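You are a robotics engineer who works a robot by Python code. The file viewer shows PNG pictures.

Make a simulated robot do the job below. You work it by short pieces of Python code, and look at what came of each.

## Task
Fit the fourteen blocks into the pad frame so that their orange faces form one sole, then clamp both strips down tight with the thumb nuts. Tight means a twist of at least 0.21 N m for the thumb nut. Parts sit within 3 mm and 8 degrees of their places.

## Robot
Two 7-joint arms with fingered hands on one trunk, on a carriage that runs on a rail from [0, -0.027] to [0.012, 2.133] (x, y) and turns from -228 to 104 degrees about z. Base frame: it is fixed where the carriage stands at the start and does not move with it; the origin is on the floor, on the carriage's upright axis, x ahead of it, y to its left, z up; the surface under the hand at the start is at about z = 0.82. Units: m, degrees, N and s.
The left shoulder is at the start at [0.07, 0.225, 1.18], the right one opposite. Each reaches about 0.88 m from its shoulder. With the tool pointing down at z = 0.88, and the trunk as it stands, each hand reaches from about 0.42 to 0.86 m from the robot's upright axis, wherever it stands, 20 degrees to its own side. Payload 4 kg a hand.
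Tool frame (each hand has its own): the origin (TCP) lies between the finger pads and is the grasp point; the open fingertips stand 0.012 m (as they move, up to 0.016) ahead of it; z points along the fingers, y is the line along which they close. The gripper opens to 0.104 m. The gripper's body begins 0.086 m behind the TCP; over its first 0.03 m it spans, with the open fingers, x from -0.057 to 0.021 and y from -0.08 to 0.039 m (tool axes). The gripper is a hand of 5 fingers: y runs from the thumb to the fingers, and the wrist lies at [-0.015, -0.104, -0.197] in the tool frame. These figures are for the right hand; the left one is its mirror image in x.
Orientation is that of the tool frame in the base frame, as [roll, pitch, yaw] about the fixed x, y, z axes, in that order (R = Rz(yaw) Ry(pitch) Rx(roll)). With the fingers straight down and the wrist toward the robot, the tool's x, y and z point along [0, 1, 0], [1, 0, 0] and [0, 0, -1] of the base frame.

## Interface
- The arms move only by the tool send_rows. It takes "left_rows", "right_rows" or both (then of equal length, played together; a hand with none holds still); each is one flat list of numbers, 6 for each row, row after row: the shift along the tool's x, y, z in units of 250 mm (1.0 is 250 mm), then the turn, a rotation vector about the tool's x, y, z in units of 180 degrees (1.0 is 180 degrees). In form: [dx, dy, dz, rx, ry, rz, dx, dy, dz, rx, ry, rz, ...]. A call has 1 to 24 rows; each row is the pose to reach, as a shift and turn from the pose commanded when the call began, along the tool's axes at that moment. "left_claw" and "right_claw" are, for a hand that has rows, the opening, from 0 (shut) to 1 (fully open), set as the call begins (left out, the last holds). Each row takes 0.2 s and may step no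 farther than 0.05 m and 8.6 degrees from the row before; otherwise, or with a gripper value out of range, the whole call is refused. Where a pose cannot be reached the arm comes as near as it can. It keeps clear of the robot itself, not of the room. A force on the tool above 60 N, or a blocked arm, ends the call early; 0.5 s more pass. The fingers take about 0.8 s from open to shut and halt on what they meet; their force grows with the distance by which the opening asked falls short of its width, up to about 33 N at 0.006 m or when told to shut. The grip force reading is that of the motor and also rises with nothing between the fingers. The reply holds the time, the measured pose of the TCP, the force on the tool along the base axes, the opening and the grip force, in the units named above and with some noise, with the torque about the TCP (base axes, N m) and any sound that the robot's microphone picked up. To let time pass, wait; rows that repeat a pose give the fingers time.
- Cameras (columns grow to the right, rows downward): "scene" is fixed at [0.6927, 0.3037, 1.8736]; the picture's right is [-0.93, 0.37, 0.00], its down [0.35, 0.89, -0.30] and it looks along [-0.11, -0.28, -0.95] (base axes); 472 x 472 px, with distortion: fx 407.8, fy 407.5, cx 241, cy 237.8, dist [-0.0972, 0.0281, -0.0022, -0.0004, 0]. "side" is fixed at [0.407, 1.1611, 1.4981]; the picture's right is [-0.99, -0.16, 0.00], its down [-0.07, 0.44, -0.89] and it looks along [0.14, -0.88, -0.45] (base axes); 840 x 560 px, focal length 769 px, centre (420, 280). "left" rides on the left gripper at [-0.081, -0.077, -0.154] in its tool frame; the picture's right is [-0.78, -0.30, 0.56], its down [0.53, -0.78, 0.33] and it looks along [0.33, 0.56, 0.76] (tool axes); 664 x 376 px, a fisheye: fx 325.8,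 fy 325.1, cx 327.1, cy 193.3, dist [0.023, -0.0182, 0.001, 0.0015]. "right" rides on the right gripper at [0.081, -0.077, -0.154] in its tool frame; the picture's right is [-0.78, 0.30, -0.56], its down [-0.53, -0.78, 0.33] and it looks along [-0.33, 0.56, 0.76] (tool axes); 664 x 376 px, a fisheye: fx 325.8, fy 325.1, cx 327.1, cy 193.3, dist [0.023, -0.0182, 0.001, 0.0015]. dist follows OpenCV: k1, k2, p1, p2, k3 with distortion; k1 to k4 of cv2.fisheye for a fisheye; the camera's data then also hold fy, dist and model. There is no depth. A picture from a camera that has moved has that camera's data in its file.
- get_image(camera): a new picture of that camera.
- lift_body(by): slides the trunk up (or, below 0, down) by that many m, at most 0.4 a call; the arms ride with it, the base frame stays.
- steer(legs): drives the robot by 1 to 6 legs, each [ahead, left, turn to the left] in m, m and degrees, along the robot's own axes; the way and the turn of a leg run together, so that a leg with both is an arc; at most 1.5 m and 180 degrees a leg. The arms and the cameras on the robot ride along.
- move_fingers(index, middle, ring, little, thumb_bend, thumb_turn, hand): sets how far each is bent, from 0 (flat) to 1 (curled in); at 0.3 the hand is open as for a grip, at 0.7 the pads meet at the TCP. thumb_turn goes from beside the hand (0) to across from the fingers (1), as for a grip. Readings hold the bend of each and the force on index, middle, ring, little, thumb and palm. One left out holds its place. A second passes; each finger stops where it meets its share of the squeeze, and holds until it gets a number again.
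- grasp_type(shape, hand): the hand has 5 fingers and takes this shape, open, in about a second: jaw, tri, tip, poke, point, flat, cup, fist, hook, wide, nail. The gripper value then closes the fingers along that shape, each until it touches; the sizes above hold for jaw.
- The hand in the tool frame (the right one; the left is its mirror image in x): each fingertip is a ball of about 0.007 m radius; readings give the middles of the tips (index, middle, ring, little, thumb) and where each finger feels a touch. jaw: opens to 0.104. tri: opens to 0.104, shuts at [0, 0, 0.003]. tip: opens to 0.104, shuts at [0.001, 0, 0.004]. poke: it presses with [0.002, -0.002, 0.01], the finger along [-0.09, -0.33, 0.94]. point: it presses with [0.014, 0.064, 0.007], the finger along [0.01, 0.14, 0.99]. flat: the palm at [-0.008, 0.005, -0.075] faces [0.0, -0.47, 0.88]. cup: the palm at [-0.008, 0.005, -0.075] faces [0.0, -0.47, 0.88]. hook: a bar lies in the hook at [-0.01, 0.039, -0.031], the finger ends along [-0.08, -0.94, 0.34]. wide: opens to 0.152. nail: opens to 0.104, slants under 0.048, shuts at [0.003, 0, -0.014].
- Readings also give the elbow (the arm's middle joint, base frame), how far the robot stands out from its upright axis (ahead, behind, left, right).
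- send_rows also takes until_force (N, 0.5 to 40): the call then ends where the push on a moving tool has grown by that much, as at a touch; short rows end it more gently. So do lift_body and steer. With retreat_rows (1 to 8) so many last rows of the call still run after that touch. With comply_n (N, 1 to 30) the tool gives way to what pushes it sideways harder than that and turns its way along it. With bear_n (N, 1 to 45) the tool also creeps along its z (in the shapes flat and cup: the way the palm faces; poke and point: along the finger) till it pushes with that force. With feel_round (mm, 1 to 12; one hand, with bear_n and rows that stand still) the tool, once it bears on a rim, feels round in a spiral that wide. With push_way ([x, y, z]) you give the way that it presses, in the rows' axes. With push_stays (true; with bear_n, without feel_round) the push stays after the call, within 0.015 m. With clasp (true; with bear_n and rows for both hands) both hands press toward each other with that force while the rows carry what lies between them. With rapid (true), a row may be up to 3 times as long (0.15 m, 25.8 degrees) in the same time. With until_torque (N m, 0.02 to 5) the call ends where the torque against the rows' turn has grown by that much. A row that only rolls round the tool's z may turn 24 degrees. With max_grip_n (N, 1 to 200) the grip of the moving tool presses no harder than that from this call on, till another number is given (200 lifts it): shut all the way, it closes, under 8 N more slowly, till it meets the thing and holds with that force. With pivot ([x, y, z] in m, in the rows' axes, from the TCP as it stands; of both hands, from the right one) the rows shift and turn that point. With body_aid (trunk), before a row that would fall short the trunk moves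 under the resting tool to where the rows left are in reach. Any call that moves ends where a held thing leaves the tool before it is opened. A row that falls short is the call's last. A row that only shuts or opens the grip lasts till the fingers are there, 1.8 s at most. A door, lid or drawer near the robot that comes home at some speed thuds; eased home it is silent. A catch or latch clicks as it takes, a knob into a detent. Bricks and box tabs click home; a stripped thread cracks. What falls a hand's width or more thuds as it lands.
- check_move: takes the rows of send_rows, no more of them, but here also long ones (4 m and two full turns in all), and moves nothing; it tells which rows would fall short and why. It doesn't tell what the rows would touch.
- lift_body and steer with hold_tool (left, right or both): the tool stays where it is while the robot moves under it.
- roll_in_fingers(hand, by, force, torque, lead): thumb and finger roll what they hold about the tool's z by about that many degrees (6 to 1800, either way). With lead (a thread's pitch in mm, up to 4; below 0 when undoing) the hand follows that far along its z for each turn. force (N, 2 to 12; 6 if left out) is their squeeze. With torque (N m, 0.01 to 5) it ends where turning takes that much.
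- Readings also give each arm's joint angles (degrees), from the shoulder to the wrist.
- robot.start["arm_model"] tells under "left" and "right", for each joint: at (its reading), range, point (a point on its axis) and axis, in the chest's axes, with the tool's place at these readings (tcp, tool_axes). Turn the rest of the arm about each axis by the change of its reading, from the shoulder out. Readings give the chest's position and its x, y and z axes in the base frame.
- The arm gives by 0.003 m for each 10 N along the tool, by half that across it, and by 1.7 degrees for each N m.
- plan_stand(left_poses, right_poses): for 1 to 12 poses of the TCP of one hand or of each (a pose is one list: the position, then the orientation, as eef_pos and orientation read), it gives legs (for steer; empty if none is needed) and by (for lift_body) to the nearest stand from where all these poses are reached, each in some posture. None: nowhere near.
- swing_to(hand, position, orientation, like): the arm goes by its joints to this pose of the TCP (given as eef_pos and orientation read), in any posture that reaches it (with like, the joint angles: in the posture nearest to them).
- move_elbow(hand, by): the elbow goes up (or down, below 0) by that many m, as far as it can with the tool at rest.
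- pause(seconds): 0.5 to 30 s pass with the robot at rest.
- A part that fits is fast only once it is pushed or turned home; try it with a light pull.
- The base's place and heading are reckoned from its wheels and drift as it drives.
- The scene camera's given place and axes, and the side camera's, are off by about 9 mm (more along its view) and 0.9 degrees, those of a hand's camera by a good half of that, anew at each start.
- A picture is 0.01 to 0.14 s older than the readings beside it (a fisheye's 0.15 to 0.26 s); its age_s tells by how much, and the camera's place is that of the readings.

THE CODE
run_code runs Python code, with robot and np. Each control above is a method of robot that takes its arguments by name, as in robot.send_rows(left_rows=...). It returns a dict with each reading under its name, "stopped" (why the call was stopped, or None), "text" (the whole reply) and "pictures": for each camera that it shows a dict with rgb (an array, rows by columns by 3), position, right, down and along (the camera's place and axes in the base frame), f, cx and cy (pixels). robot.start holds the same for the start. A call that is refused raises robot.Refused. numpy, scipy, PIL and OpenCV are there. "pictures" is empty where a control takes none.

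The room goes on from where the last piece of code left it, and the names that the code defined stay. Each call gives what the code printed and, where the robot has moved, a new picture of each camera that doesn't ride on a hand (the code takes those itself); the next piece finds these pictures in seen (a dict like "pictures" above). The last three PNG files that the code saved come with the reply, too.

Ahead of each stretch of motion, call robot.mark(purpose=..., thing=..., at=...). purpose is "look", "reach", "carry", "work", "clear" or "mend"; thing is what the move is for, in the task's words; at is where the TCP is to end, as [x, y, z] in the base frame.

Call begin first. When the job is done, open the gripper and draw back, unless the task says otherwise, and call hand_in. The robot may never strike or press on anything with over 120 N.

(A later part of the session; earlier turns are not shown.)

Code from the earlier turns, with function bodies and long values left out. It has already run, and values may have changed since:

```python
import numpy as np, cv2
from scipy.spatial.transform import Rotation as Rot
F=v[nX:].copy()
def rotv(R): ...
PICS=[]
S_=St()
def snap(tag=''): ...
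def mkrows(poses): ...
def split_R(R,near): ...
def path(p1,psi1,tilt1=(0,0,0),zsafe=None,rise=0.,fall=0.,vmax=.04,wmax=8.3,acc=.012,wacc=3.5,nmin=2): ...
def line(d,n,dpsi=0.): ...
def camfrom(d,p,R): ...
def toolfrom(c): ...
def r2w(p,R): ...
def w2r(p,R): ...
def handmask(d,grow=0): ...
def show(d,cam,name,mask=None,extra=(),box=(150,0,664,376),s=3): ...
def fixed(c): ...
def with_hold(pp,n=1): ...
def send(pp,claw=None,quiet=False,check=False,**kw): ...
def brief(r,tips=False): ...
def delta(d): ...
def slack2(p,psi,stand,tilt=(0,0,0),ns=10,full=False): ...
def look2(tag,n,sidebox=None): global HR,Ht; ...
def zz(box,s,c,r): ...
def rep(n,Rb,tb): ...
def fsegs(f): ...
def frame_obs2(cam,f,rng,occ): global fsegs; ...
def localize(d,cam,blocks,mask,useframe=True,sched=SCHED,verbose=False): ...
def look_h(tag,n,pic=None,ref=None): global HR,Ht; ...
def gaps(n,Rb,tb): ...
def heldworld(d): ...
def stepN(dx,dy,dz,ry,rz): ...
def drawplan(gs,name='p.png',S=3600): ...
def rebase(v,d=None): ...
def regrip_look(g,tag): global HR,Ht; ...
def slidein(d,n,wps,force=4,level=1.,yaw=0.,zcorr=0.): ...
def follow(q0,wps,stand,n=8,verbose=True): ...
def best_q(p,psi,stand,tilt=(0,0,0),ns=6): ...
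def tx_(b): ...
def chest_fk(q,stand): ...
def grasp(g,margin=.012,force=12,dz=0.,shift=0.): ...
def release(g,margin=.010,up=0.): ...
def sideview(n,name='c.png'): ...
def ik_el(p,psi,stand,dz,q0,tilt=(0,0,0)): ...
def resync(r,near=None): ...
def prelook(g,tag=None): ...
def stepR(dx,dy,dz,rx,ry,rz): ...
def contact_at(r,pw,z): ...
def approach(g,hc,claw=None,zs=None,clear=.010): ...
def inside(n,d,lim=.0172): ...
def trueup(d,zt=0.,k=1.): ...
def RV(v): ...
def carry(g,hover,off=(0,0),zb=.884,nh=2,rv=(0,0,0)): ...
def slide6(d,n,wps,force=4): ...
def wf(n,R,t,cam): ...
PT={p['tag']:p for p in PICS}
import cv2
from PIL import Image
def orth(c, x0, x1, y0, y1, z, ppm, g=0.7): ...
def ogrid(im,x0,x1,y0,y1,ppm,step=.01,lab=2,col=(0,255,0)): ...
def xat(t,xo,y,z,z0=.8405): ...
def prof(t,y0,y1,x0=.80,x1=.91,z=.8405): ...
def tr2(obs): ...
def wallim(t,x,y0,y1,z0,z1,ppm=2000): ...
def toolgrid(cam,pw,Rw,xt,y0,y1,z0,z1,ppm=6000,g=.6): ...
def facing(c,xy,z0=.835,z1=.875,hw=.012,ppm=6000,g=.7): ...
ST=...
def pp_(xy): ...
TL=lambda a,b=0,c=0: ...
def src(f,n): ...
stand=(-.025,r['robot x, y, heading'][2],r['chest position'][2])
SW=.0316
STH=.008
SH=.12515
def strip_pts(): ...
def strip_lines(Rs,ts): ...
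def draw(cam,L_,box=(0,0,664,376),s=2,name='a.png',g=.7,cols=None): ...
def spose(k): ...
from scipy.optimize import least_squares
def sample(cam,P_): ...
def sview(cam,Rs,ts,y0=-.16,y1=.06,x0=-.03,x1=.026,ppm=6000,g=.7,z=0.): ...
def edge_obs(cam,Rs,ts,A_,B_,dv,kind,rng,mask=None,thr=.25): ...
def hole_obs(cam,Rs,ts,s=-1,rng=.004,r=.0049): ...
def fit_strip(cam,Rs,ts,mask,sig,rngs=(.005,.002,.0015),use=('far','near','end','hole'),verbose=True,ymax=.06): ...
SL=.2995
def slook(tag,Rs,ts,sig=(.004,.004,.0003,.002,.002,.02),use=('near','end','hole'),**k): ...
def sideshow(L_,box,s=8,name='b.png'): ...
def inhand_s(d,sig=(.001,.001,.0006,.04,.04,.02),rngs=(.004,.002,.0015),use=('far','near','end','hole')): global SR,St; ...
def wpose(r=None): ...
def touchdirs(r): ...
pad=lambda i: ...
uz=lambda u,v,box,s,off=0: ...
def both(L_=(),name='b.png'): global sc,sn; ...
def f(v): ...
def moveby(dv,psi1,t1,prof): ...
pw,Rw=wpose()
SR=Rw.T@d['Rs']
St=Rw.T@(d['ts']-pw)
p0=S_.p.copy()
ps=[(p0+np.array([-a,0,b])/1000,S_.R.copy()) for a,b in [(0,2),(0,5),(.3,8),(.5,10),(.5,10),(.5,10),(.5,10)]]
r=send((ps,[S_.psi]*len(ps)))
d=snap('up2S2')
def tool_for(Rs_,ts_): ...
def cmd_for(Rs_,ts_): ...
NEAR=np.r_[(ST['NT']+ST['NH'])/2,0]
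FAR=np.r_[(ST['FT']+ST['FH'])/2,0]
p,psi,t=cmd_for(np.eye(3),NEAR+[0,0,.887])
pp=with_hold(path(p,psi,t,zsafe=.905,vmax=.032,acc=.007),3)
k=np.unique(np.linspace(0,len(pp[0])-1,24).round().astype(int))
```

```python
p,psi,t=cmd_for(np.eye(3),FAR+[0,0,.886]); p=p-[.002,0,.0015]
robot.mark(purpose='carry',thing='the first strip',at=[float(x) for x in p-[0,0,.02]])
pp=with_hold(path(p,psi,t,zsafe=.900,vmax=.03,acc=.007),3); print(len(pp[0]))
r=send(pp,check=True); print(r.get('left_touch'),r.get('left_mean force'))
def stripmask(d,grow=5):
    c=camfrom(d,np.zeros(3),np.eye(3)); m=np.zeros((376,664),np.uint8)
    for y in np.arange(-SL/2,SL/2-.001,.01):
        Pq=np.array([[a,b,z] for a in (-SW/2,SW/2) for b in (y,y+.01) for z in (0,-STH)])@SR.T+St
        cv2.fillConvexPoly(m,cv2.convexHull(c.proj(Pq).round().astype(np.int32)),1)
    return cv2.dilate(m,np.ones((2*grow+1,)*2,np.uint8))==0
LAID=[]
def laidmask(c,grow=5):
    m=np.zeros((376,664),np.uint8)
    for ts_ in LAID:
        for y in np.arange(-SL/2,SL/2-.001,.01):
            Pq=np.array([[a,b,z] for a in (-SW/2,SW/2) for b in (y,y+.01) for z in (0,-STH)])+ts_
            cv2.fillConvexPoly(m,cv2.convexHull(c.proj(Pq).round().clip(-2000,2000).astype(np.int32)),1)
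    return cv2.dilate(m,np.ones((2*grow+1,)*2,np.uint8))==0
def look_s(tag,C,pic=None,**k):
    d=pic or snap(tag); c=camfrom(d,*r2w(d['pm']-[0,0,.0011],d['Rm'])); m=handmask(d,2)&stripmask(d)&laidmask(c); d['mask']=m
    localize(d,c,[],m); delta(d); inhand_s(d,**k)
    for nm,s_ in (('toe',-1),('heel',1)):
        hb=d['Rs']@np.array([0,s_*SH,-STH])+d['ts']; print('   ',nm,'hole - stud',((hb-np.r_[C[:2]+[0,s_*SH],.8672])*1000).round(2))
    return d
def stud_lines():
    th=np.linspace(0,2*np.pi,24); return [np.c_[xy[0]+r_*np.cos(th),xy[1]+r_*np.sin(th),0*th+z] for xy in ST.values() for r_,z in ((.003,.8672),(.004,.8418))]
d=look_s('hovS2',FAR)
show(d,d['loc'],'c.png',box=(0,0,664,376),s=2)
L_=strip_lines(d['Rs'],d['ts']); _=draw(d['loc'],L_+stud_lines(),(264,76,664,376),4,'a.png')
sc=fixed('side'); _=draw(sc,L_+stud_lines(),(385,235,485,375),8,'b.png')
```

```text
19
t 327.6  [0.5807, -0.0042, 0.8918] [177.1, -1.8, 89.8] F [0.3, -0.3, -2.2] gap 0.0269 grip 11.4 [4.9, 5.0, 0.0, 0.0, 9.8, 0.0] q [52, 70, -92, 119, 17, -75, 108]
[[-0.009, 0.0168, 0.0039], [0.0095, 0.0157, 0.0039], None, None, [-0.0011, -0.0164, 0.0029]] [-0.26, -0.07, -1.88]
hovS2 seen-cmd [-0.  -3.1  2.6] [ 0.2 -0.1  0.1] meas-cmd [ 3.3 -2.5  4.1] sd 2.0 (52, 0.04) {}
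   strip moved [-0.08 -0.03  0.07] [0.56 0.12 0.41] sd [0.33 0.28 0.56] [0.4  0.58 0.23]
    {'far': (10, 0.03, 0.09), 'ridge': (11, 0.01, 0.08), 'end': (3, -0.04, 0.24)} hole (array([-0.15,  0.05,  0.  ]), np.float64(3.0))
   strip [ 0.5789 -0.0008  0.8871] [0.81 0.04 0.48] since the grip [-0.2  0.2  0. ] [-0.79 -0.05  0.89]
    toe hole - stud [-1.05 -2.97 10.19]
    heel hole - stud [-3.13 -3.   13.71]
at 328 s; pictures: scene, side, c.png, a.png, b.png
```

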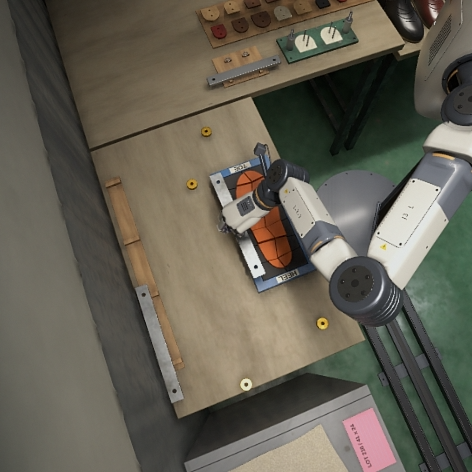

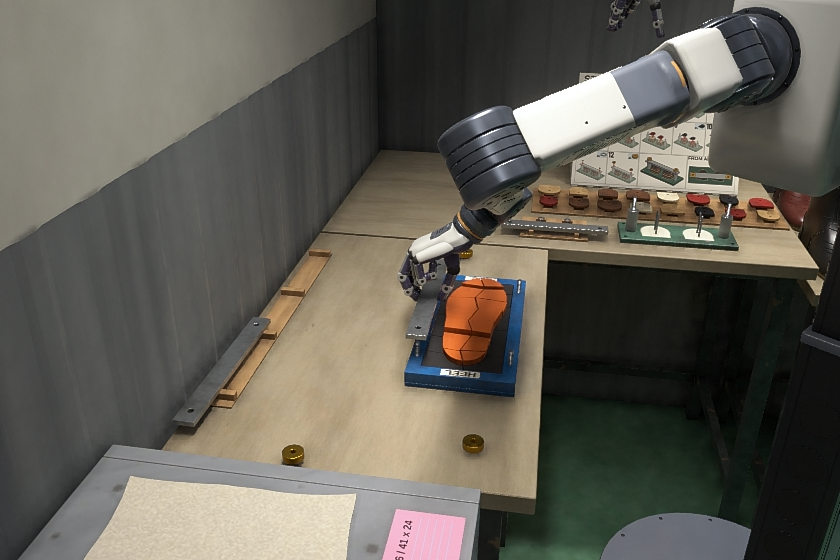

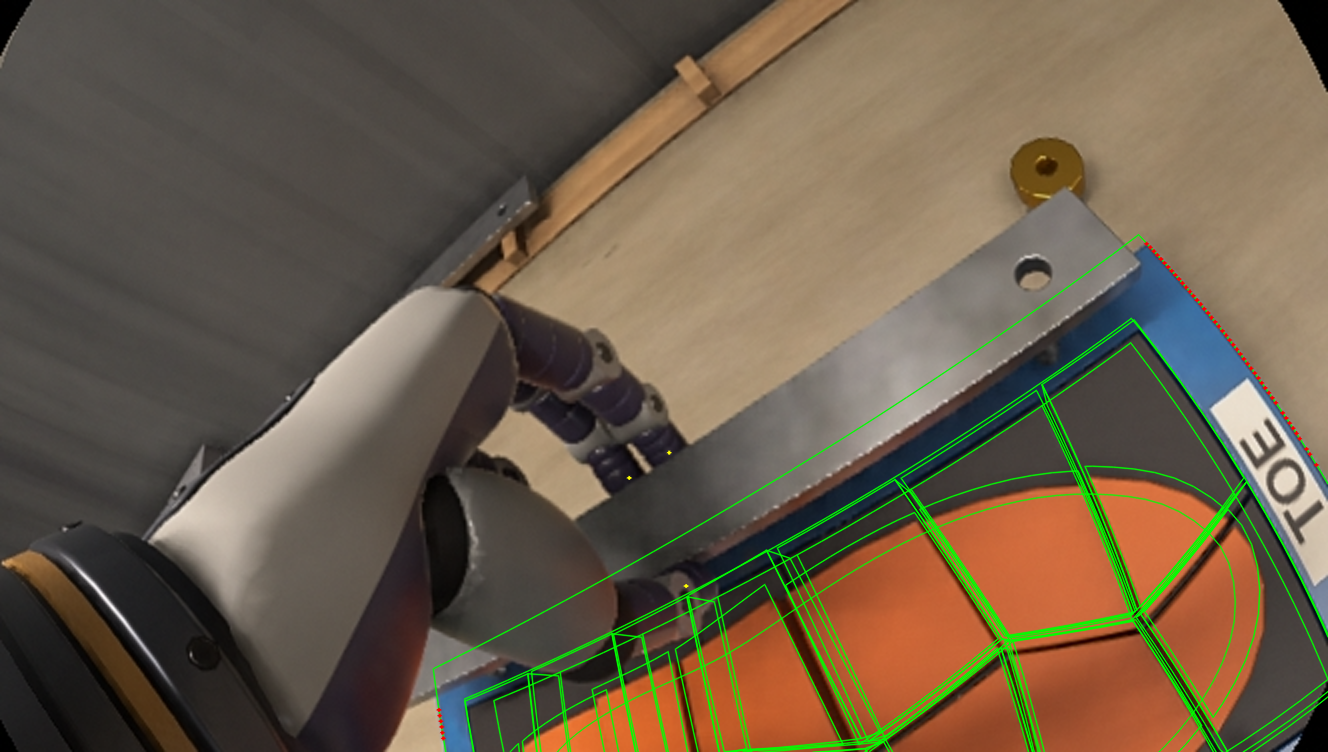

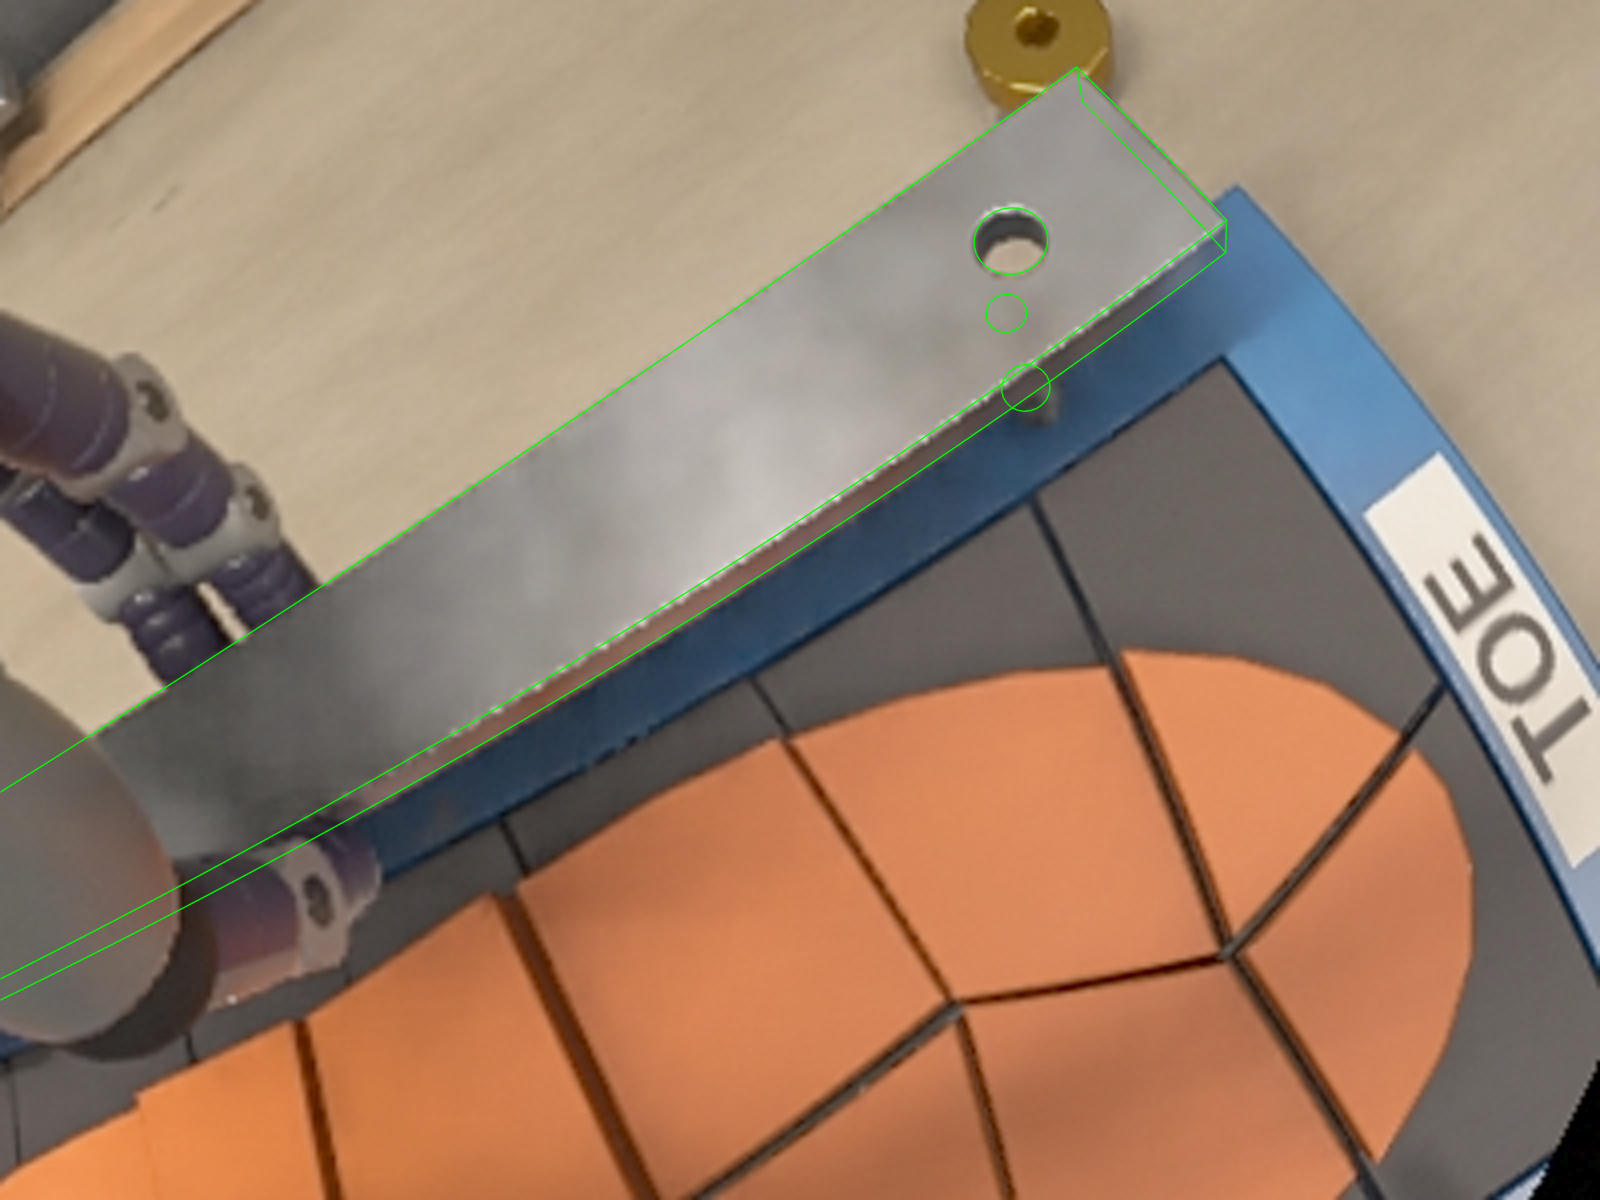

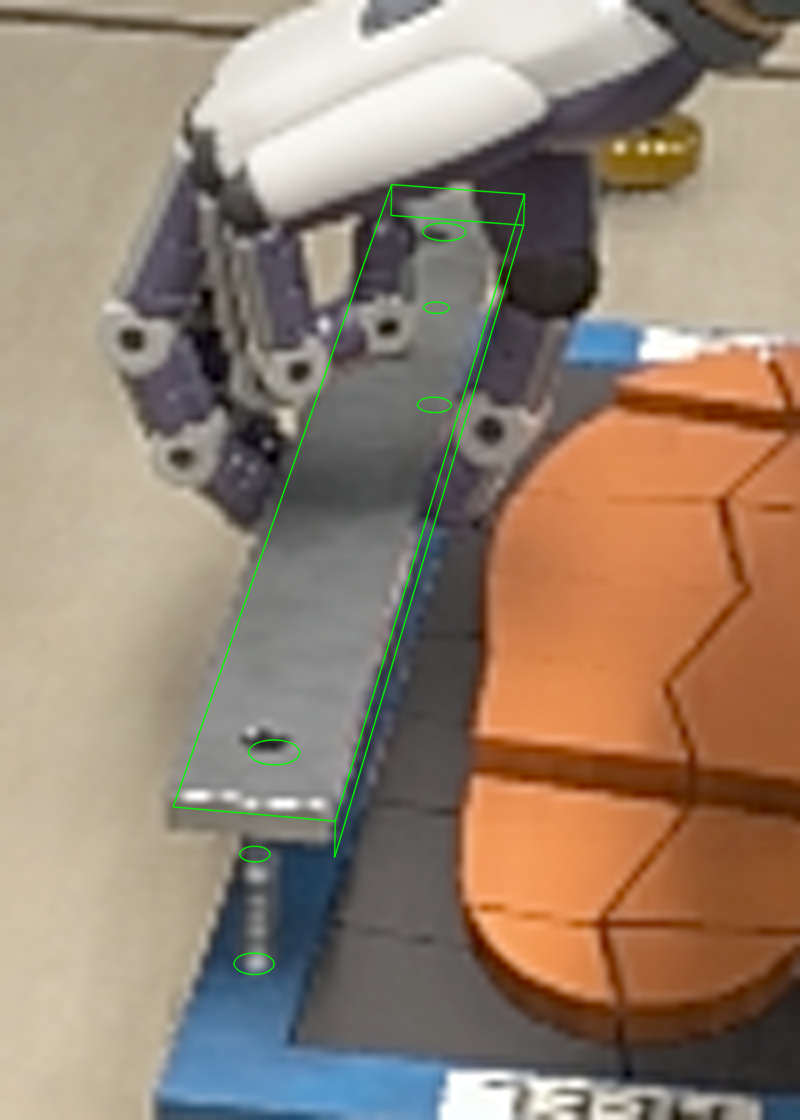

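```python
def eobs(cam,R_,t_,A_,B_,dv,kind,rng,mask=None,thr=.25,sm=2.5,n=30):
    t=np.linspace(0,1,n)[None,:,None]; o=np.arange(-rng,rng+1e-9,.0001); A_=np.array(A_,float); B_=np.array(B_,float)
    im,uv=sample(cam,(A_*(1-t)+B_*t+o[:,None,None]*np.array(dv,float))@R_.T+t_); mid=uv[len(o)//2]
    if (mid[:,0]<3).any() or (mid[:,0]>cam.img.shape[1]-4).any() or (mid[:,1]<3).any() or (mid[:,1]>cam.img.shape[0]-4).any(): return None
    if mask is not None and not mask[mid[:,1].astype(int),mid[:,0].astype(int)].all(): return None
    pr=cv2.GaussianBlur(im.mean(1),(1,0),sigmaX=0.01,sigmaY=sm)
    if kind=='ridge': l=pr.mean(1); s=(l-.5*(np.roll(l,10)+np.roll(l,-10)))/5; s[:10]=0; s[-10:]=0
    elif kind=='blue+': s=np.gradient(pr[:,2]-pr[:,0])
    elif kind=='blue-': s=-np.gradient(pr[:,2]-pr[:,0])
    elif kind=='dark+': s=-np.gradient(pr.mean(1))
    elif kind=='dark-': s=np.gradient(pr.mean(1))
    else: s=np.linalg.norm(np.gradient(pr,axis=0),axis=1)
    s[:3]=0; s[-3:]=0; i=s.argmax()
    if s[i]<thr or i<=3 or i>=len(o)-4: return None
    return dict(A=A_,B=B_,uv=cam.proj(((A_+B_)/2+o[i]*np.array(dv))[None]@R_.T+t_),o=o[i],s=s[i],kind=kind)
def lres(cam,R_,t_,O_):
    if not O_: return np.zeros(0)
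    rays=cam.ray(np.concatenate([o['uv'] for o in O_])); A_=np.array([o['A'] for o in O_])@R_.T+t_; U=np.array([o['B']-o['A'] for o in O_])@R_.T
    n=np.cross(U,rays); return ((A_-cam.pos)*n).sum(1)/np.linalg.norm(n,axis=1)
HX,HY,WT,ZW=.0638,.1547,.0217,.8418
def frame_edges(cam,rng,mask):
    O_=[]; I=np.eye(3); c=np.r_[F[:2],ZW]; cp=cam.pos-c
    def add(nm,a,b,dv,kind):
        o=eobs(cam,I,c,a,b,dv,kind,rng,mask,thr=.6)
        if o: o['nm']=nm; O_.append(o)
    for s in (1,-1):
        for y in np.arange(-.15,.14,.015):
            add('ix%+d'%s,[s*HX,y,0],[s*HX,y+.015,0],[s,0,0],'blue+')
            if s*cp[0]<HX+WT: add('ox%+d'%s,[s*(HX+WT),y,0],[s*(HX+WT),y+.015,0],[s,0,0],'blue-')
        for x in list(np.arange(.036,.06,.012))+list(np.arange(-.06,-.04,.012)): add('iy%+d'%s,[x,s*HY,0],[x+.012,s*HY,0],[0,s,0],'blue+')
        if s*cp[1]<HY+WT:
            for x in list(np.arange(.036,.08,.012))+list(np.arange(-.084,-.04,.012)): add('oy%+d'%s,[x,s*(HY+WT),0],[x+.012,s*(HY+WT),0],[0,s,0],'blue-')
    return O_
# bias of these edge finders on earlier, well-placed pictures
for t in ['rel2F1','relF2','relF3','relF5','relN6','relF0']:
    p=PT.get(t) or [q for q in PICS if q['tag']==t][-1]; O_=frame_edges(p['loc'],.002,p['mask'])
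    print(t,{k:(sum(o['nm']==k for o in O_),round(float(np.median([o['o'] for o in O_ if o['nm']==k]))*1000,2)) for k in sorted(set(o['nm'] for o in O_))})
O_=frame_edges(d['loc'],.005,d['mask']); print([(o['nm'],round(o['o']*1000,1)) for o in O_])
print(F)
```

```text
rel2F1 {'ix+1': (14, -0.5), 'ix-1': (8, -0.75), 'iy-1': (2, -0.5), 'ox+1': (14, 0.0), 'ox-1': (5, 0.0), 'oy-1': (4, 0.0)}
relF2 {'ix+1': (12, -0.6), 'ix-1': (6, -0.95), 'iy-1': (2, -0.45), 'ox+1': (12, -0.1), 'oy-1': (4, 0.0)}
relF3 {'ix+1': (9, -0.7), 'ix-1': (8, -0.9), 'iy-1': (4, -0.6), 'ox+1': (9, -0.1), 'ox-1': (4, 0.1), 'oy-1': (5, 0.0)}
relF5 {'ix+1': (2, -0.7), 'ix-1': (4, -0.7), 'iy-1': (4, -0.65), 'ox+1': (2, -0.4), 'ox-1': (2, 0.05), 'oy-1': (8, -0.1)}
relN6 {'ix+1': (1, -0.2), 'ix-1': (6, 0.2), 'iy-1': (2, -0.3), 'ox+1': (1, 0.1), 'oy-1': (3, 0.0)}
relF0 {'ix+1': (8, -0.85), 'ix-1': (19, -0.7), 'iy+1': (2, 0.0), 'iy-1': (3, -0.5), 'ox+1': (7, -0.2), 'ox-1': (16, -0.1), 'oy-1': (5, 0.6)}
[('ix+1', np.float64(-4.5)), ('ix+1', np.float64(-4.5)), ('ix+1', np.float64(-4.5)), ('ix+1', np.float64(-4.6)), ('ix+1', np.float64(-4.5)), ('ix+1', np.float64(-4.5)), ('ix+1', np.float64(-4.5)), ('ix+1', np.float64(-4.4)), ('ix+1', np.float64(-4.4)), ('ix+1', np.float64(-4.5)), ('ix+1', np.float64(-4.4)), ('iy+1', np.float64(0.3)), ('oy+1', np.float64(0.1)), ('iy-1', np.float64(-0.6)), ('iy-1', np.float64(-0.5)), ('oy-1', np.float64(0.0)), ('oy-1', np.float64(0.0)), ('oy-1', np.float64(0.0)), ('oy-1', np.float64(0.0))]
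[ 0.5069  0.0023 -0.0009  0.8238  0.8418  0.0638  0.1547  0.0217 -0.0047  0.007  -0.0063  0.0047 -0.0093  0.0018 -0.0114  0.0028  0.1141  0.0629  0.0268
 -0.0213 -0.0714 -0.1072  0.1068  0.0578  0.0197 -0.0162 -0.0635 -0.1165  0.1049  0.0701  0.019  -0.0291 -0.0628 -0.1144]
at 328 s; pictures: none, as the robot has not moved
```

```python
BIAS={'ix+1':(-.00062,0),'ix-1':(.0008,0),'iy-1':(0,.0005),'iy+1':(0,-.0002)}
FC_=np.r_[F[:2],ZW]; I3=np.eye(3)
def loc2(d,mask,rngs=(.006,.002,.0015),zsd=.0012):
    pm,Rm=r2w(d['pm']-[0,0,.0011],d['Rm']); v=np.zeros(6)
    cam=lambda v:camfrom(d,pm+v[:3],Rot.from_rotvec(v[3:]).as_matrix()@Rm)
    for rng in rngs:
        O_=frame_edges(cam(v),rng,mask)
        for o in O_: b=np.r_[BIAS.get(o['nm'],(0,0)),0]; o['A']=o['A']+b; o['B']=o['B']+b
        cnt={k:sum(o['nm']==k for o in O_) for k in set(o['nm'] for o in O_)}; w=np.array([1/(.00015*np.sqrt(1+cnt[o['nm']]/2)) for o in O_])
        def f(v):
            r=lres(cam(v),I3,FC_,O_)*w; return np.r_[np.sign(r)*np.sqrt(2*np.log1p(r**2/2)) if rng<.005 else np.sign(r)*np.sqrt(np.abs(r)+1)-np.sign(r),v/np.array([.004,.004,zsd,.003,.003,.005])]
        s=least_squares(f,v,x_scale=[.001]*3+[.005]*3); v=s.x
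    d['loc']=cam(v); d['sd']=np.sqrt(np.diag(np.linalg.inv(s.jac.T@s.jac))); r=lres(cam(v),I3,FC_,O_)
    print(d['tag'],'seen-meas',(v[:3]*1000).round(1),np.degrees(v[3:]).round(2),'sd',(d['sd'][:3]*1000).round(2),{k:(n,round(float(np.mean([x for x,o in zip(r,O_) if o['nm']==k]))*1000,2)) for k,n in cnt.items()})
    d['fe']=O_; d['w']=w; d['v']=v; return d['loc']
def fixed_strip_obs(cam,Rs,ts,rng,ys,scene=False):
    O_=[]; cp=(cam.pos-ts)@Rs
    def add(nm,a,b,dv,kind='any',thr=.35):
        o=eobs(cam,Rs,ts,a,b,dv,kind,rng,None,thr=thr,sm=5)
        if o: o['nm']=nm; O_.append(o)
    for y in ys:
        for s in (1,-1):
            z=-STH if s*cp[0]>SW/2 else 0
            add('x%+d'%s,[s*SW/2,y,z],[s*SW/2,y+.025,z],[1,0,0])
    return O_
d['mask']=handmask(d,2)&stripmask(d,3)
loc2(d,d['mask']); inhand_s(d)
def holes(d,C):
    for nm,s_ in (('toe',-1),('heel',1)):
        hb=d['Rs']@np.array([0,s_*SH,-STH])+d['ts']; print('   ',nm,'hole - stud',((hb-np.r_[C[:2]+[0,s_*SH],.8672])*1000).round(2))
holes(d,FAR)
L_=strip_lines(d['Rs'],d['ts']); _=draw(d['loc'],L_+stud_lines(),(264,76,664,376),4,'a.png')
sc=fixed('side'); sn=fixed('scene')
def heelviews(d,C,name='b.png'):
    global sc,sn
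    sc=fixed('side'); sn=fixed('scene'); L_=strip_lines(d['Rs'],d['ts'])+stud_lines()
    u,v=sc.proj(np.array([[C[0],.127,.868]]))[0].round().astype(int); a=draw(sc,L_,(u-22,v-30,u+26,v+26),16,None)
    u,v=sn.proj(np.array([[C[0],.10,.875]]))[0].round().astype(int); b=draw(sn,L_,(u-24,v-28,u+24,v+28),16,None)
    Image.fromarray(np.hstack([a,b])).save(name)
heelviews(d,FAR)
```

```text
hovS2 seen-meas [ 0.9 -0.7 -0.6] [-0.04 -0.01  0.16] sd [0.22 0.35 0.28] {'oy-1': (4, 0.0), 'iy-1': (2, 0.0), 'ix+1': (12, -0.0), 'iy+1': (1, -0.01)}
   strip moved [-0.05 -0.07  0.1 ] [ 0.1  -0.06  0.05] sd [0.33 0.29 0.56] [0.4  0.58 0.23]
    {'far': (10, 0.03, 0.09), 'ridge': (11, 0.01, 0.08), 'end': (3, -0.03, 0.24)} hole (array([-0.15,  0.05,  0.  ]), np.float64(3.0))
   strip [ 0.5831 -0.0011  0.887 ] [ 0.94 -0.02  0.64] since the grip [-0.3  0.2  0.1] [-0.69 -0.11  0.94]
    toe hole - stud [ 3.51 -3.17  9.78]
    heel hole - stud [ 0.73 -3.22 13.89]
at 328 s; pictures: a.png, b.png
```

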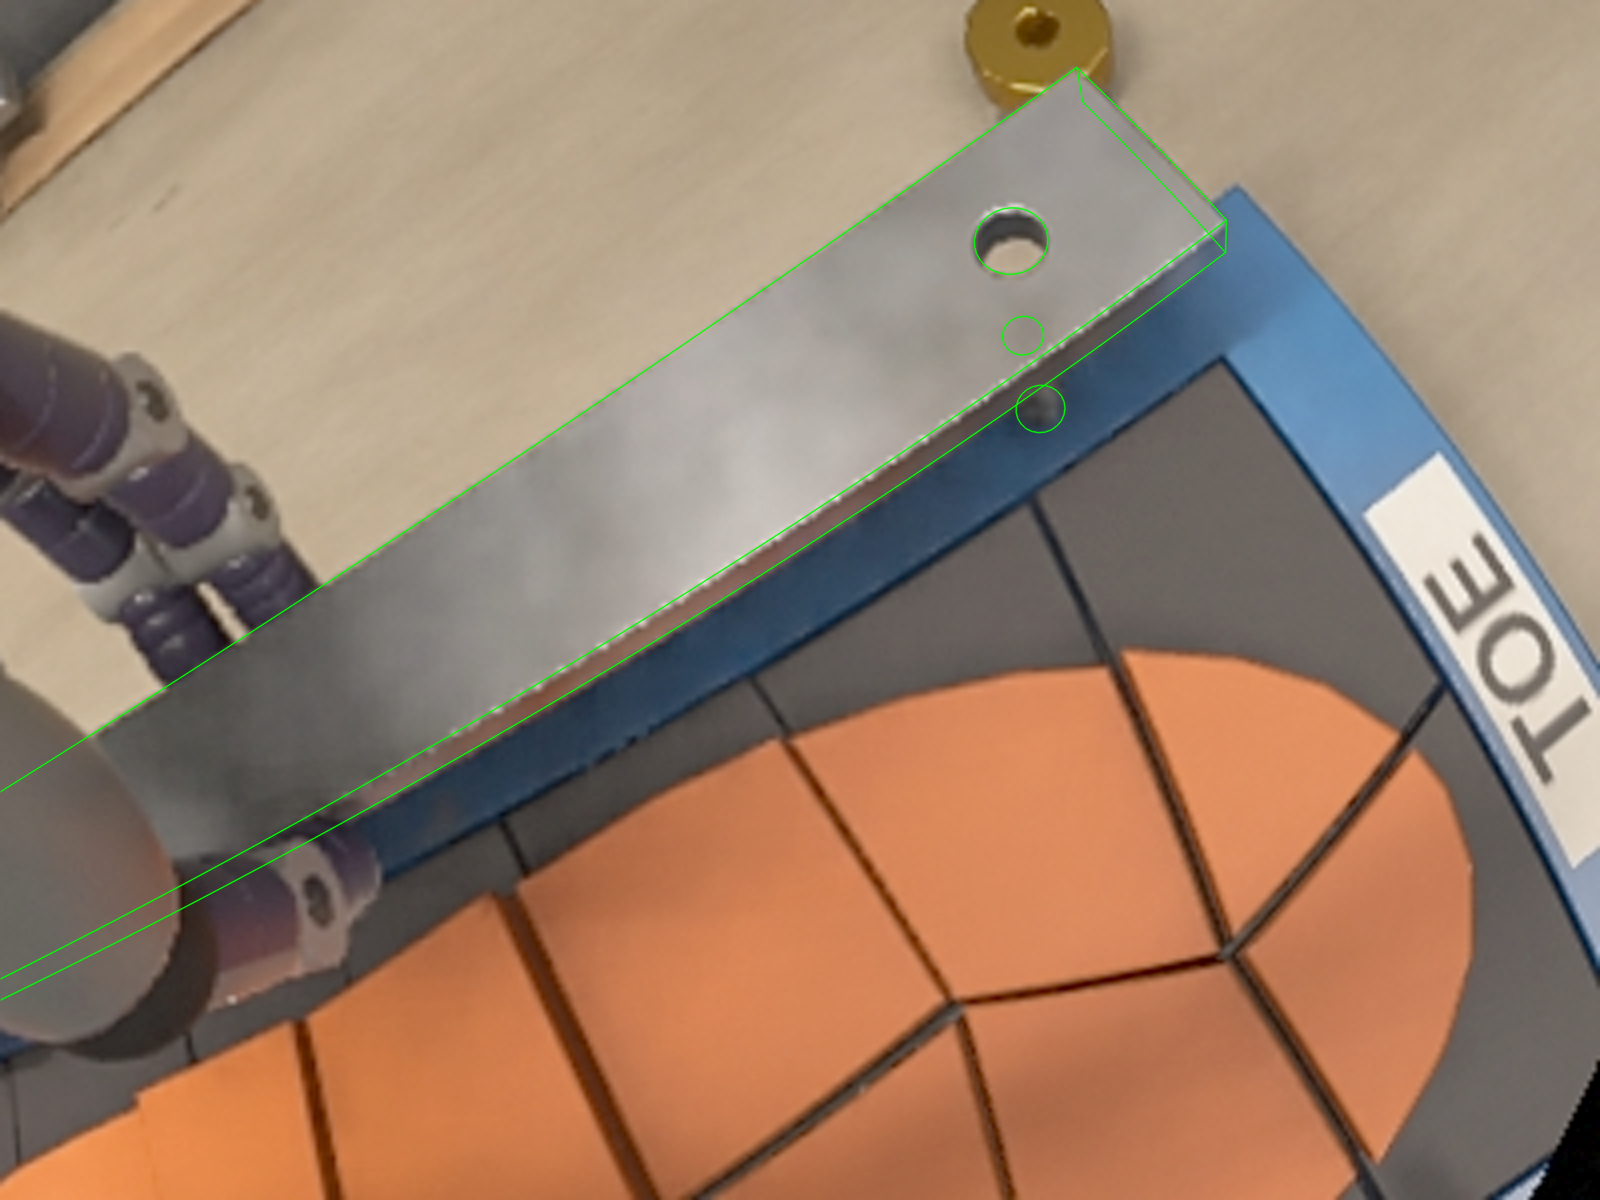

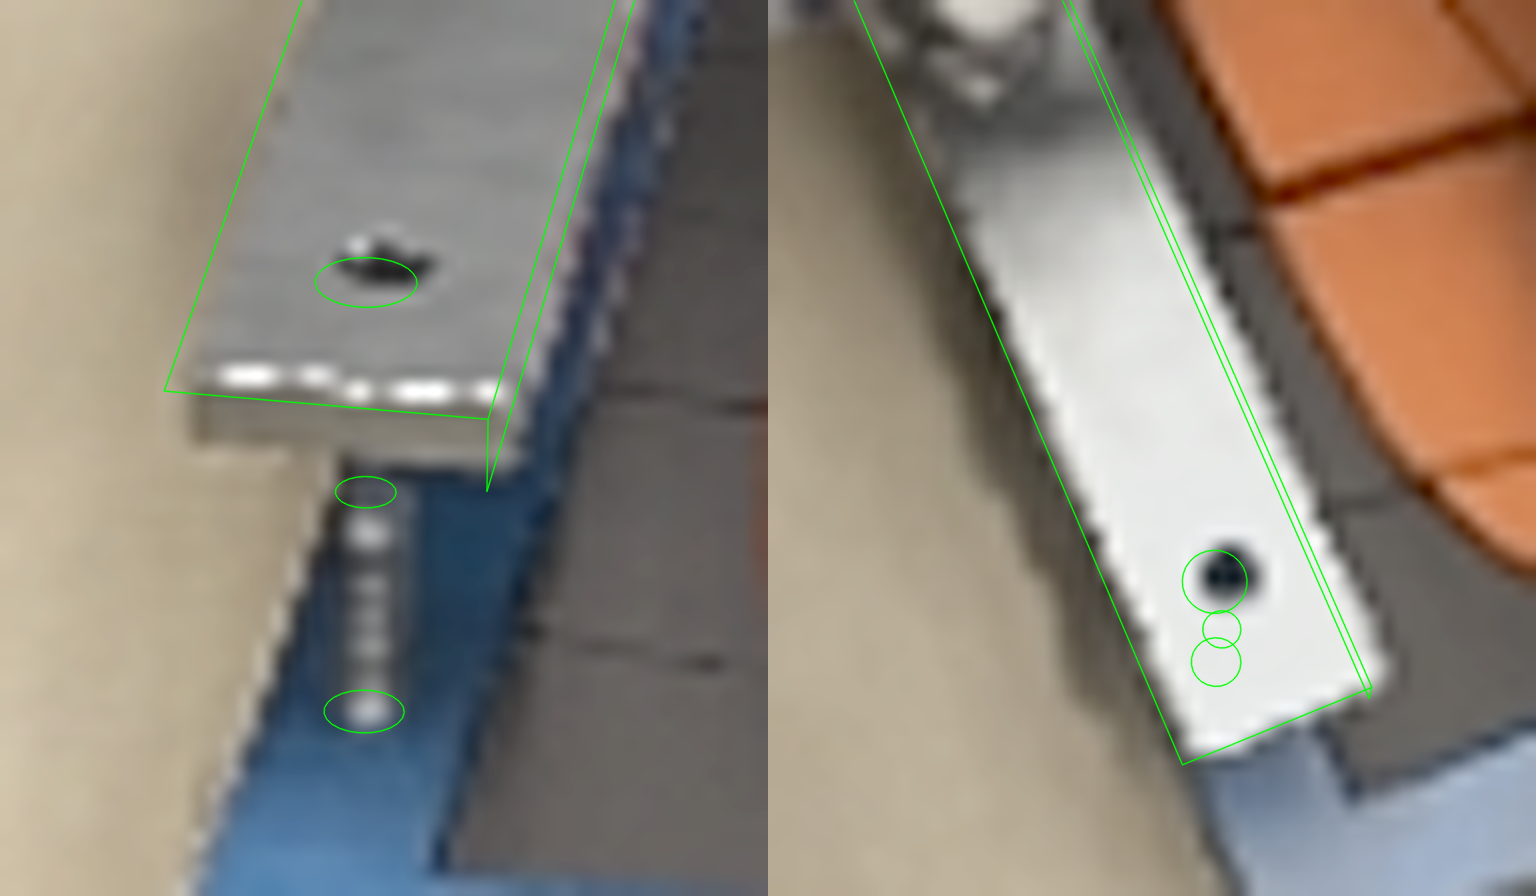

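```python
sc=fixed('side'); sn=fixed('scene')
for k in ('FH','NH','NT'):
    im,u=facing(sc,ST[k],z0=.845,z1=.862,hw=.009,ppm=10000,g=1); pr=im.astype(float).mean(0); b=pr[:,2]-pr[:,0]; g_=np.gradient(cv2.GaussianBlur(b[:,None],(1,0),sigmaX=.01,sigmaY=3)[:,0])
    l,r_=g_[:90].argmin(),90+g_[90:].argmax(); print(k,u.round(2),'edges',(l-89.5)/10,(r_-89.5)/10,'highlight',(pr.mean(1).argmax()-89.5)/10)
for c,nm in ((sc,'side'),(sn,'scene')):
    O_=frame_edges(c,.003,None); print(nm,{k:(sum(o['nm']==k for o in O_),round(float(np.median([o['o'] for o in O_ if o['nm']==k]))*1000,2)) for k in sorted(set(o['nm'] for o in O_))})
def hand_obs(cam,Rs,ts,mask,rng):
    O_=[]; ex,ey=I3[0],I3[1]
    def add(nm,a,b,dv,kind):
        o=eobs(cam,Rs,ts,a,b,dv,kind,rng+(.001 if kind=='ridge' else 0),mask)
        if o: o['nm']=nm; O_.append(o)
    for y in np.arange(-.146,.14,.012):
        add('far',[SW/2,y,0],[SW/2,y+.012,0],ex,'any')
        if y<.03: add('near',[-SW/2,y,0],[-SW/2,y+.012,0],ex,'ridge')
    for x in (-.013,-.004,.005): add('end',[x,-SL/2,0],[x+.008,-SL/2,0],ey,'any')
    return O_
def fix_obs(cam,Rs,ts,rng,kind):
    O_=[]; cp=(cam.pos-ts)@Rs
    def add(nm,a,b,dv,k='any'):
        o=eobs(cam,Rs,ts,a,b,dv,k,rng*(1.7 if nm.startswith('e') and kind=='side' else 1),None,thr=.3,sm=4)
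        if o: o['nm']=kind+nm; O_.append(o)
    for y in (np.arange(.05,.13,.024) if kind=='side' else list(np.arange(.05,.13,.024))+list(np.arange(-.146,-.08,.024))):
        for s in (1,-1):
            z=-STH if s*cp[0]>SW/2 else 0
            add('x%+d%s'%(s,'h' if y>0 else 't'),[s*SW/2,y,z],[s*SW/2,y+.024,z],[1,0,0])
    for x in (-.012,.001):
        add('eb',[x,SL/2,-STH],[x+.011,SL/2,-STH],[0,0,1] if kind=='side' else [0,1,0])
        if kind=='scene': add('et',[x,-SL/2,0],[x+.011,-SL/2,0],[0,1,0])
    if kind=='side':
        add('l',[SW/2,SL/2,-.0015],[SW/2,SL/2,-STH+.0015],[1,0,0]); add('r',[-SW/2,SL/2,-.0015],[-SW/2,SL/2,-STH+.0015],[1,0,0])
    return O_
def joint(d,C,skip=(),rngs=(.004,.002,.0018),upd=True,sig=(.0006,.001,.0008,.04,.02,.04)):
    global SR,St,sc,sn
    sc=fixed('side'); sn=fixed('scene'); sc.cx+=SIDEB; ch=d['loc']; pw,Rw=toolfrom(ch); R0,t0=Rw@SR,pw+Rw@St; m=handmask(d,3)
    pose=lambda v:(R0@Rot.from_rotvec(v[3:]).as_matrix(),t0+R0@v[:3]); v=np.zeros(6)
    for rng in rngs:
        Rs,ts=pose(v); G_=[(ch,hand_obs(ch,Rs,ts,m,min(rng,.003)),.00015),(sc,fix_obs(sc,Rs,ts,rng,'side'),.0003),(sn,fix_obs(sn,Rs,ts,rng,'scene'),.0005)]
        G_=[(c,[o for o in O_ if o['nm'] not in skip],s_) for c,O_,s_ in G_]; H_=hole_obs(ch,Rs,ts,-1,min(rng,.003)); hr=H_['ray']/np.linalg.norm(H_['ray'])
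        W_=[np.array([1/(s_*np.sqrt(1+sum(q['nm']==o['nm'] for q in O_)/2)) for o in O_]) for c,O_,s_ in G_]
        def f(v):
            R_,t_=pose(v); r=np.concatenate([lres(c,R_,t_,O_)*w for (c,O_,s_),w in zip(G_,W_)]); q=R_@H_['P']+t_-ch.pos
            r=np.r_[r,(q-hr*(q@hr))/.0002]
            return np.r_[np.sign(r)*np.sqrt(2*np.log1p(r**2/2)) if rng<.003 else np.sign(r)*(np.sqrt(2*np.abs(r)+1)-1),v/np.array(sig)]
        s=least_squares(f,v,x_scale=[.001]*3+[.01]*3); v=s.x
    Rs,ts=pose(v); d['Rs'],d['ts']=Rs,ts; sd=np.sqrt(np.diag(np.linalg.inv(s.jac.T@s.jac)))
    if upd: SR,St=Rw.T@Rs,Rw.T@(ts-pw)
    out={}
    for c,O_,s_ in G_:
        r=lres(c,Rs,ts,O_)
        for k in sorted(set(o['nm'] for o in O_)): out[k]=round(float(np.mean([x for x,o in zip(r,O_) if o['nm']==k]))*1000,2)
    print('   joint: moved',(v[:3]*1000).round(2),np.degrees(v[3:]).round(2),'sd',(sd[:3]*1000).round(2),np.degrees(sd[3:]).round(2),'\n    ',out,'hole',(H_['o']*1000).round(2))
    print('   strip',((ts-C)*1000).round(1),np.degrees(rotv(Rs)).round(2)); holes(d,C)
SIDEB=0.
joint(d,FAR); heelviews(d,FAR)
```

```text
FH [-0.99 -0.17] edges -2.15 4.35 highlight -8.95
NH [-1.   -0.02] edges -3.75 4.05 highlight -0.15
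NT [-1.   -0.02] edges -3.15 4.25 highlight 0.35
side {'ix+1': (13, -1.6), 'ix-1': (20, -0.25), 'iy+1': (4, -0.4), 'iy-1': (3, -1.2), 'ox+1': (5, -1.1), 'oy-1': (5, -0.9)}
scene {'iy+1': (1, -0.9), 'iy-1': (2, -1.0), 'ox-1': (1, 1.2), 'oy-1': (6, 0.5)}
   joint: moved [-1.35  0.27  1.81] [0.42 0.85 0.44] sd [0.15 0.21 0.32] [0.11 0.55 0.07] 
     {'end': -0.03, 'far': 0.09, 'near': 0.09, 'sideeb': -0.14, 'sidel': 0.19, 'sider': -0.7, 'sidex+1h': 0.06, 'sidex-1h': -0.13, 'sceneeb': 0.8, 'sceneet': -0.59, 'scenex+1h': -0.55, 'scenex+1t': -0.84, 'scenex-1h': -0.2, 'scenex-1t': -0.54} hole [-0.35  0.05  0.  ]
   strip [  0.8  -3.1 888.8] [1.36 0.83 1.09]
    toe hole - stud [ 3.01 -2.86 10.66]
    heel hole - stud [-1.71 -2.97 16.63]
at 328 s; pictures: b.png
```

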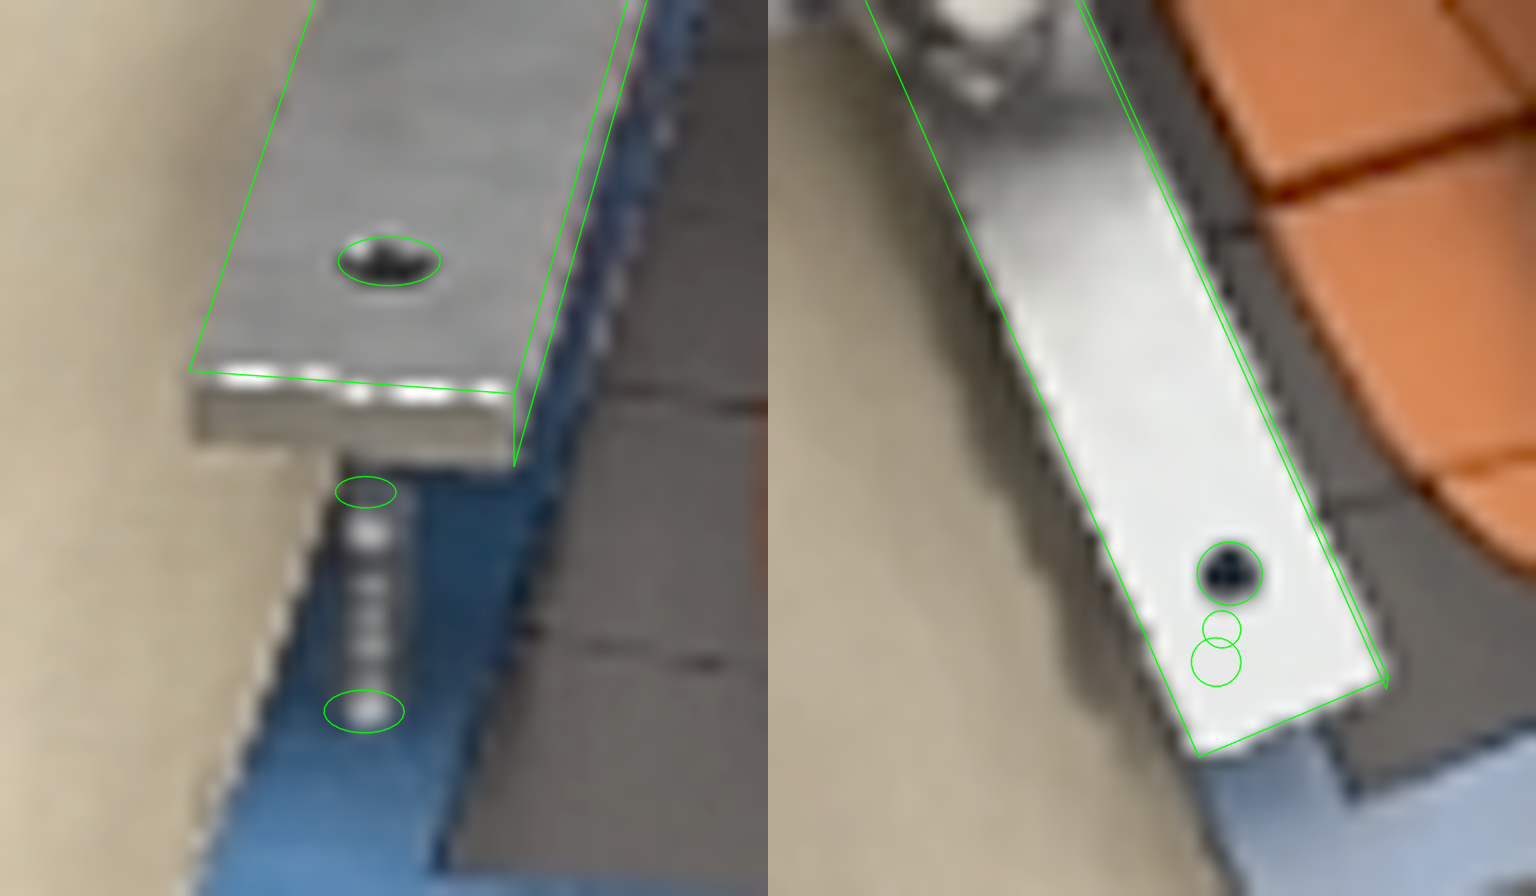

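```python
SIDEB=.2
def strip_rows(d,Rs_,ts_,prof):
    pw,Rw=toolfrom(d['loc']); pt,Rt=tool_for(Rs_,ts_); dv=pt-pw; rv=rotv(Rt@Rw.T); print('   move',(dv*1000).round(1),np.degrees(rv).round(2))
    ps=[(S_.p+dv*np.array([a,a,b]),Rot.from_rotvec(rv*a).as_matrix()@S_.R) for a,b in prof]
    return ps,[S_.psi+np.degrees(rv[2])*a for a,b in prof]
def look_j(tag,C,**k):
    d=snap(tag); d['mask']=handmask(d,2)&stripmask(d,3)&laidmask(camfrom(d,*wpose()),3); loc2(d,d['mask']); joint(d,C,**k)
    u,v=d['loc'].proj(np.array([[C[0],-.123,.862]]))[0].round().astype(int); u=min(u,664-70)
    a=draw(d['loc'],strip_lines(d['Rs'],d['ts'])+stud_lines(),(u-70,max(0,v-60),u+70,max(0,v-60)+110),8,'a.png'); heelviews(d,C); return d
r=send(strip_rows(d,I3,FAR+[0,0,.8672+STH+.003],[(.5,.2),(.9,.5),(1,.8),(1,1),(1,1),(1,1),(1,1)]))
d=look_j('midS2',FAR)
```

```text
move [ -0.7   3.  -10.6] [-1.36 -0.83 -1.09]
t 329.1  [0.5775, -0.0006, 0.8805] [176.5, -0.4, 88.7] F [0.1, -0.3, -1.8] gap 0.0267 grip 11.4 [4.9, 5.4, 0.1, 0.1, 10.4, 0.1] q [51, 70, -93, 118, 14, -72, 110]
midS2 seen-meas [ 0.  -0.8 -0.4] [-0.04 -0.   -0.  ] sd [4.   0.4  0.26] {'iy-1': (2, 0.04), 'oy-1': (4, -0.03), 'iy+1': (1, -0.02)}
   joint: moved [ 0.36 -1.    0.6 ] [ 1.62 -1.31 -1.07] sd [0.15 0.26 0.31] [0.11 0.58 0.07] 
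     {'end': 0.45, 'far': 0.01, 'near': -0.04, 'sideeb': 0.16, 'sidel': -1.17, 'sider': 0.19, 'sidex+1h': 0.16, 'sidex-1h': -0.32, 'sceneeb': -0.92, 'sceneet': 0.39, 'scenex+1h': 0.34, 'scenex+1t': 0.15, 'scenex-1h': -0.2, 'scenex-1t': 0.56} hole [-0.95  0.65  0.  ]
   strip [ -3.   -0.5 878.3] [ 1.56 -1.06 -1.25]
    toe hole - stud [-5.57 -0.24 -0.31]
    heel hole - stud [-0.16 -0.4   6.56]
at 329 s; pictures: scene, side, a.png, b.png
```

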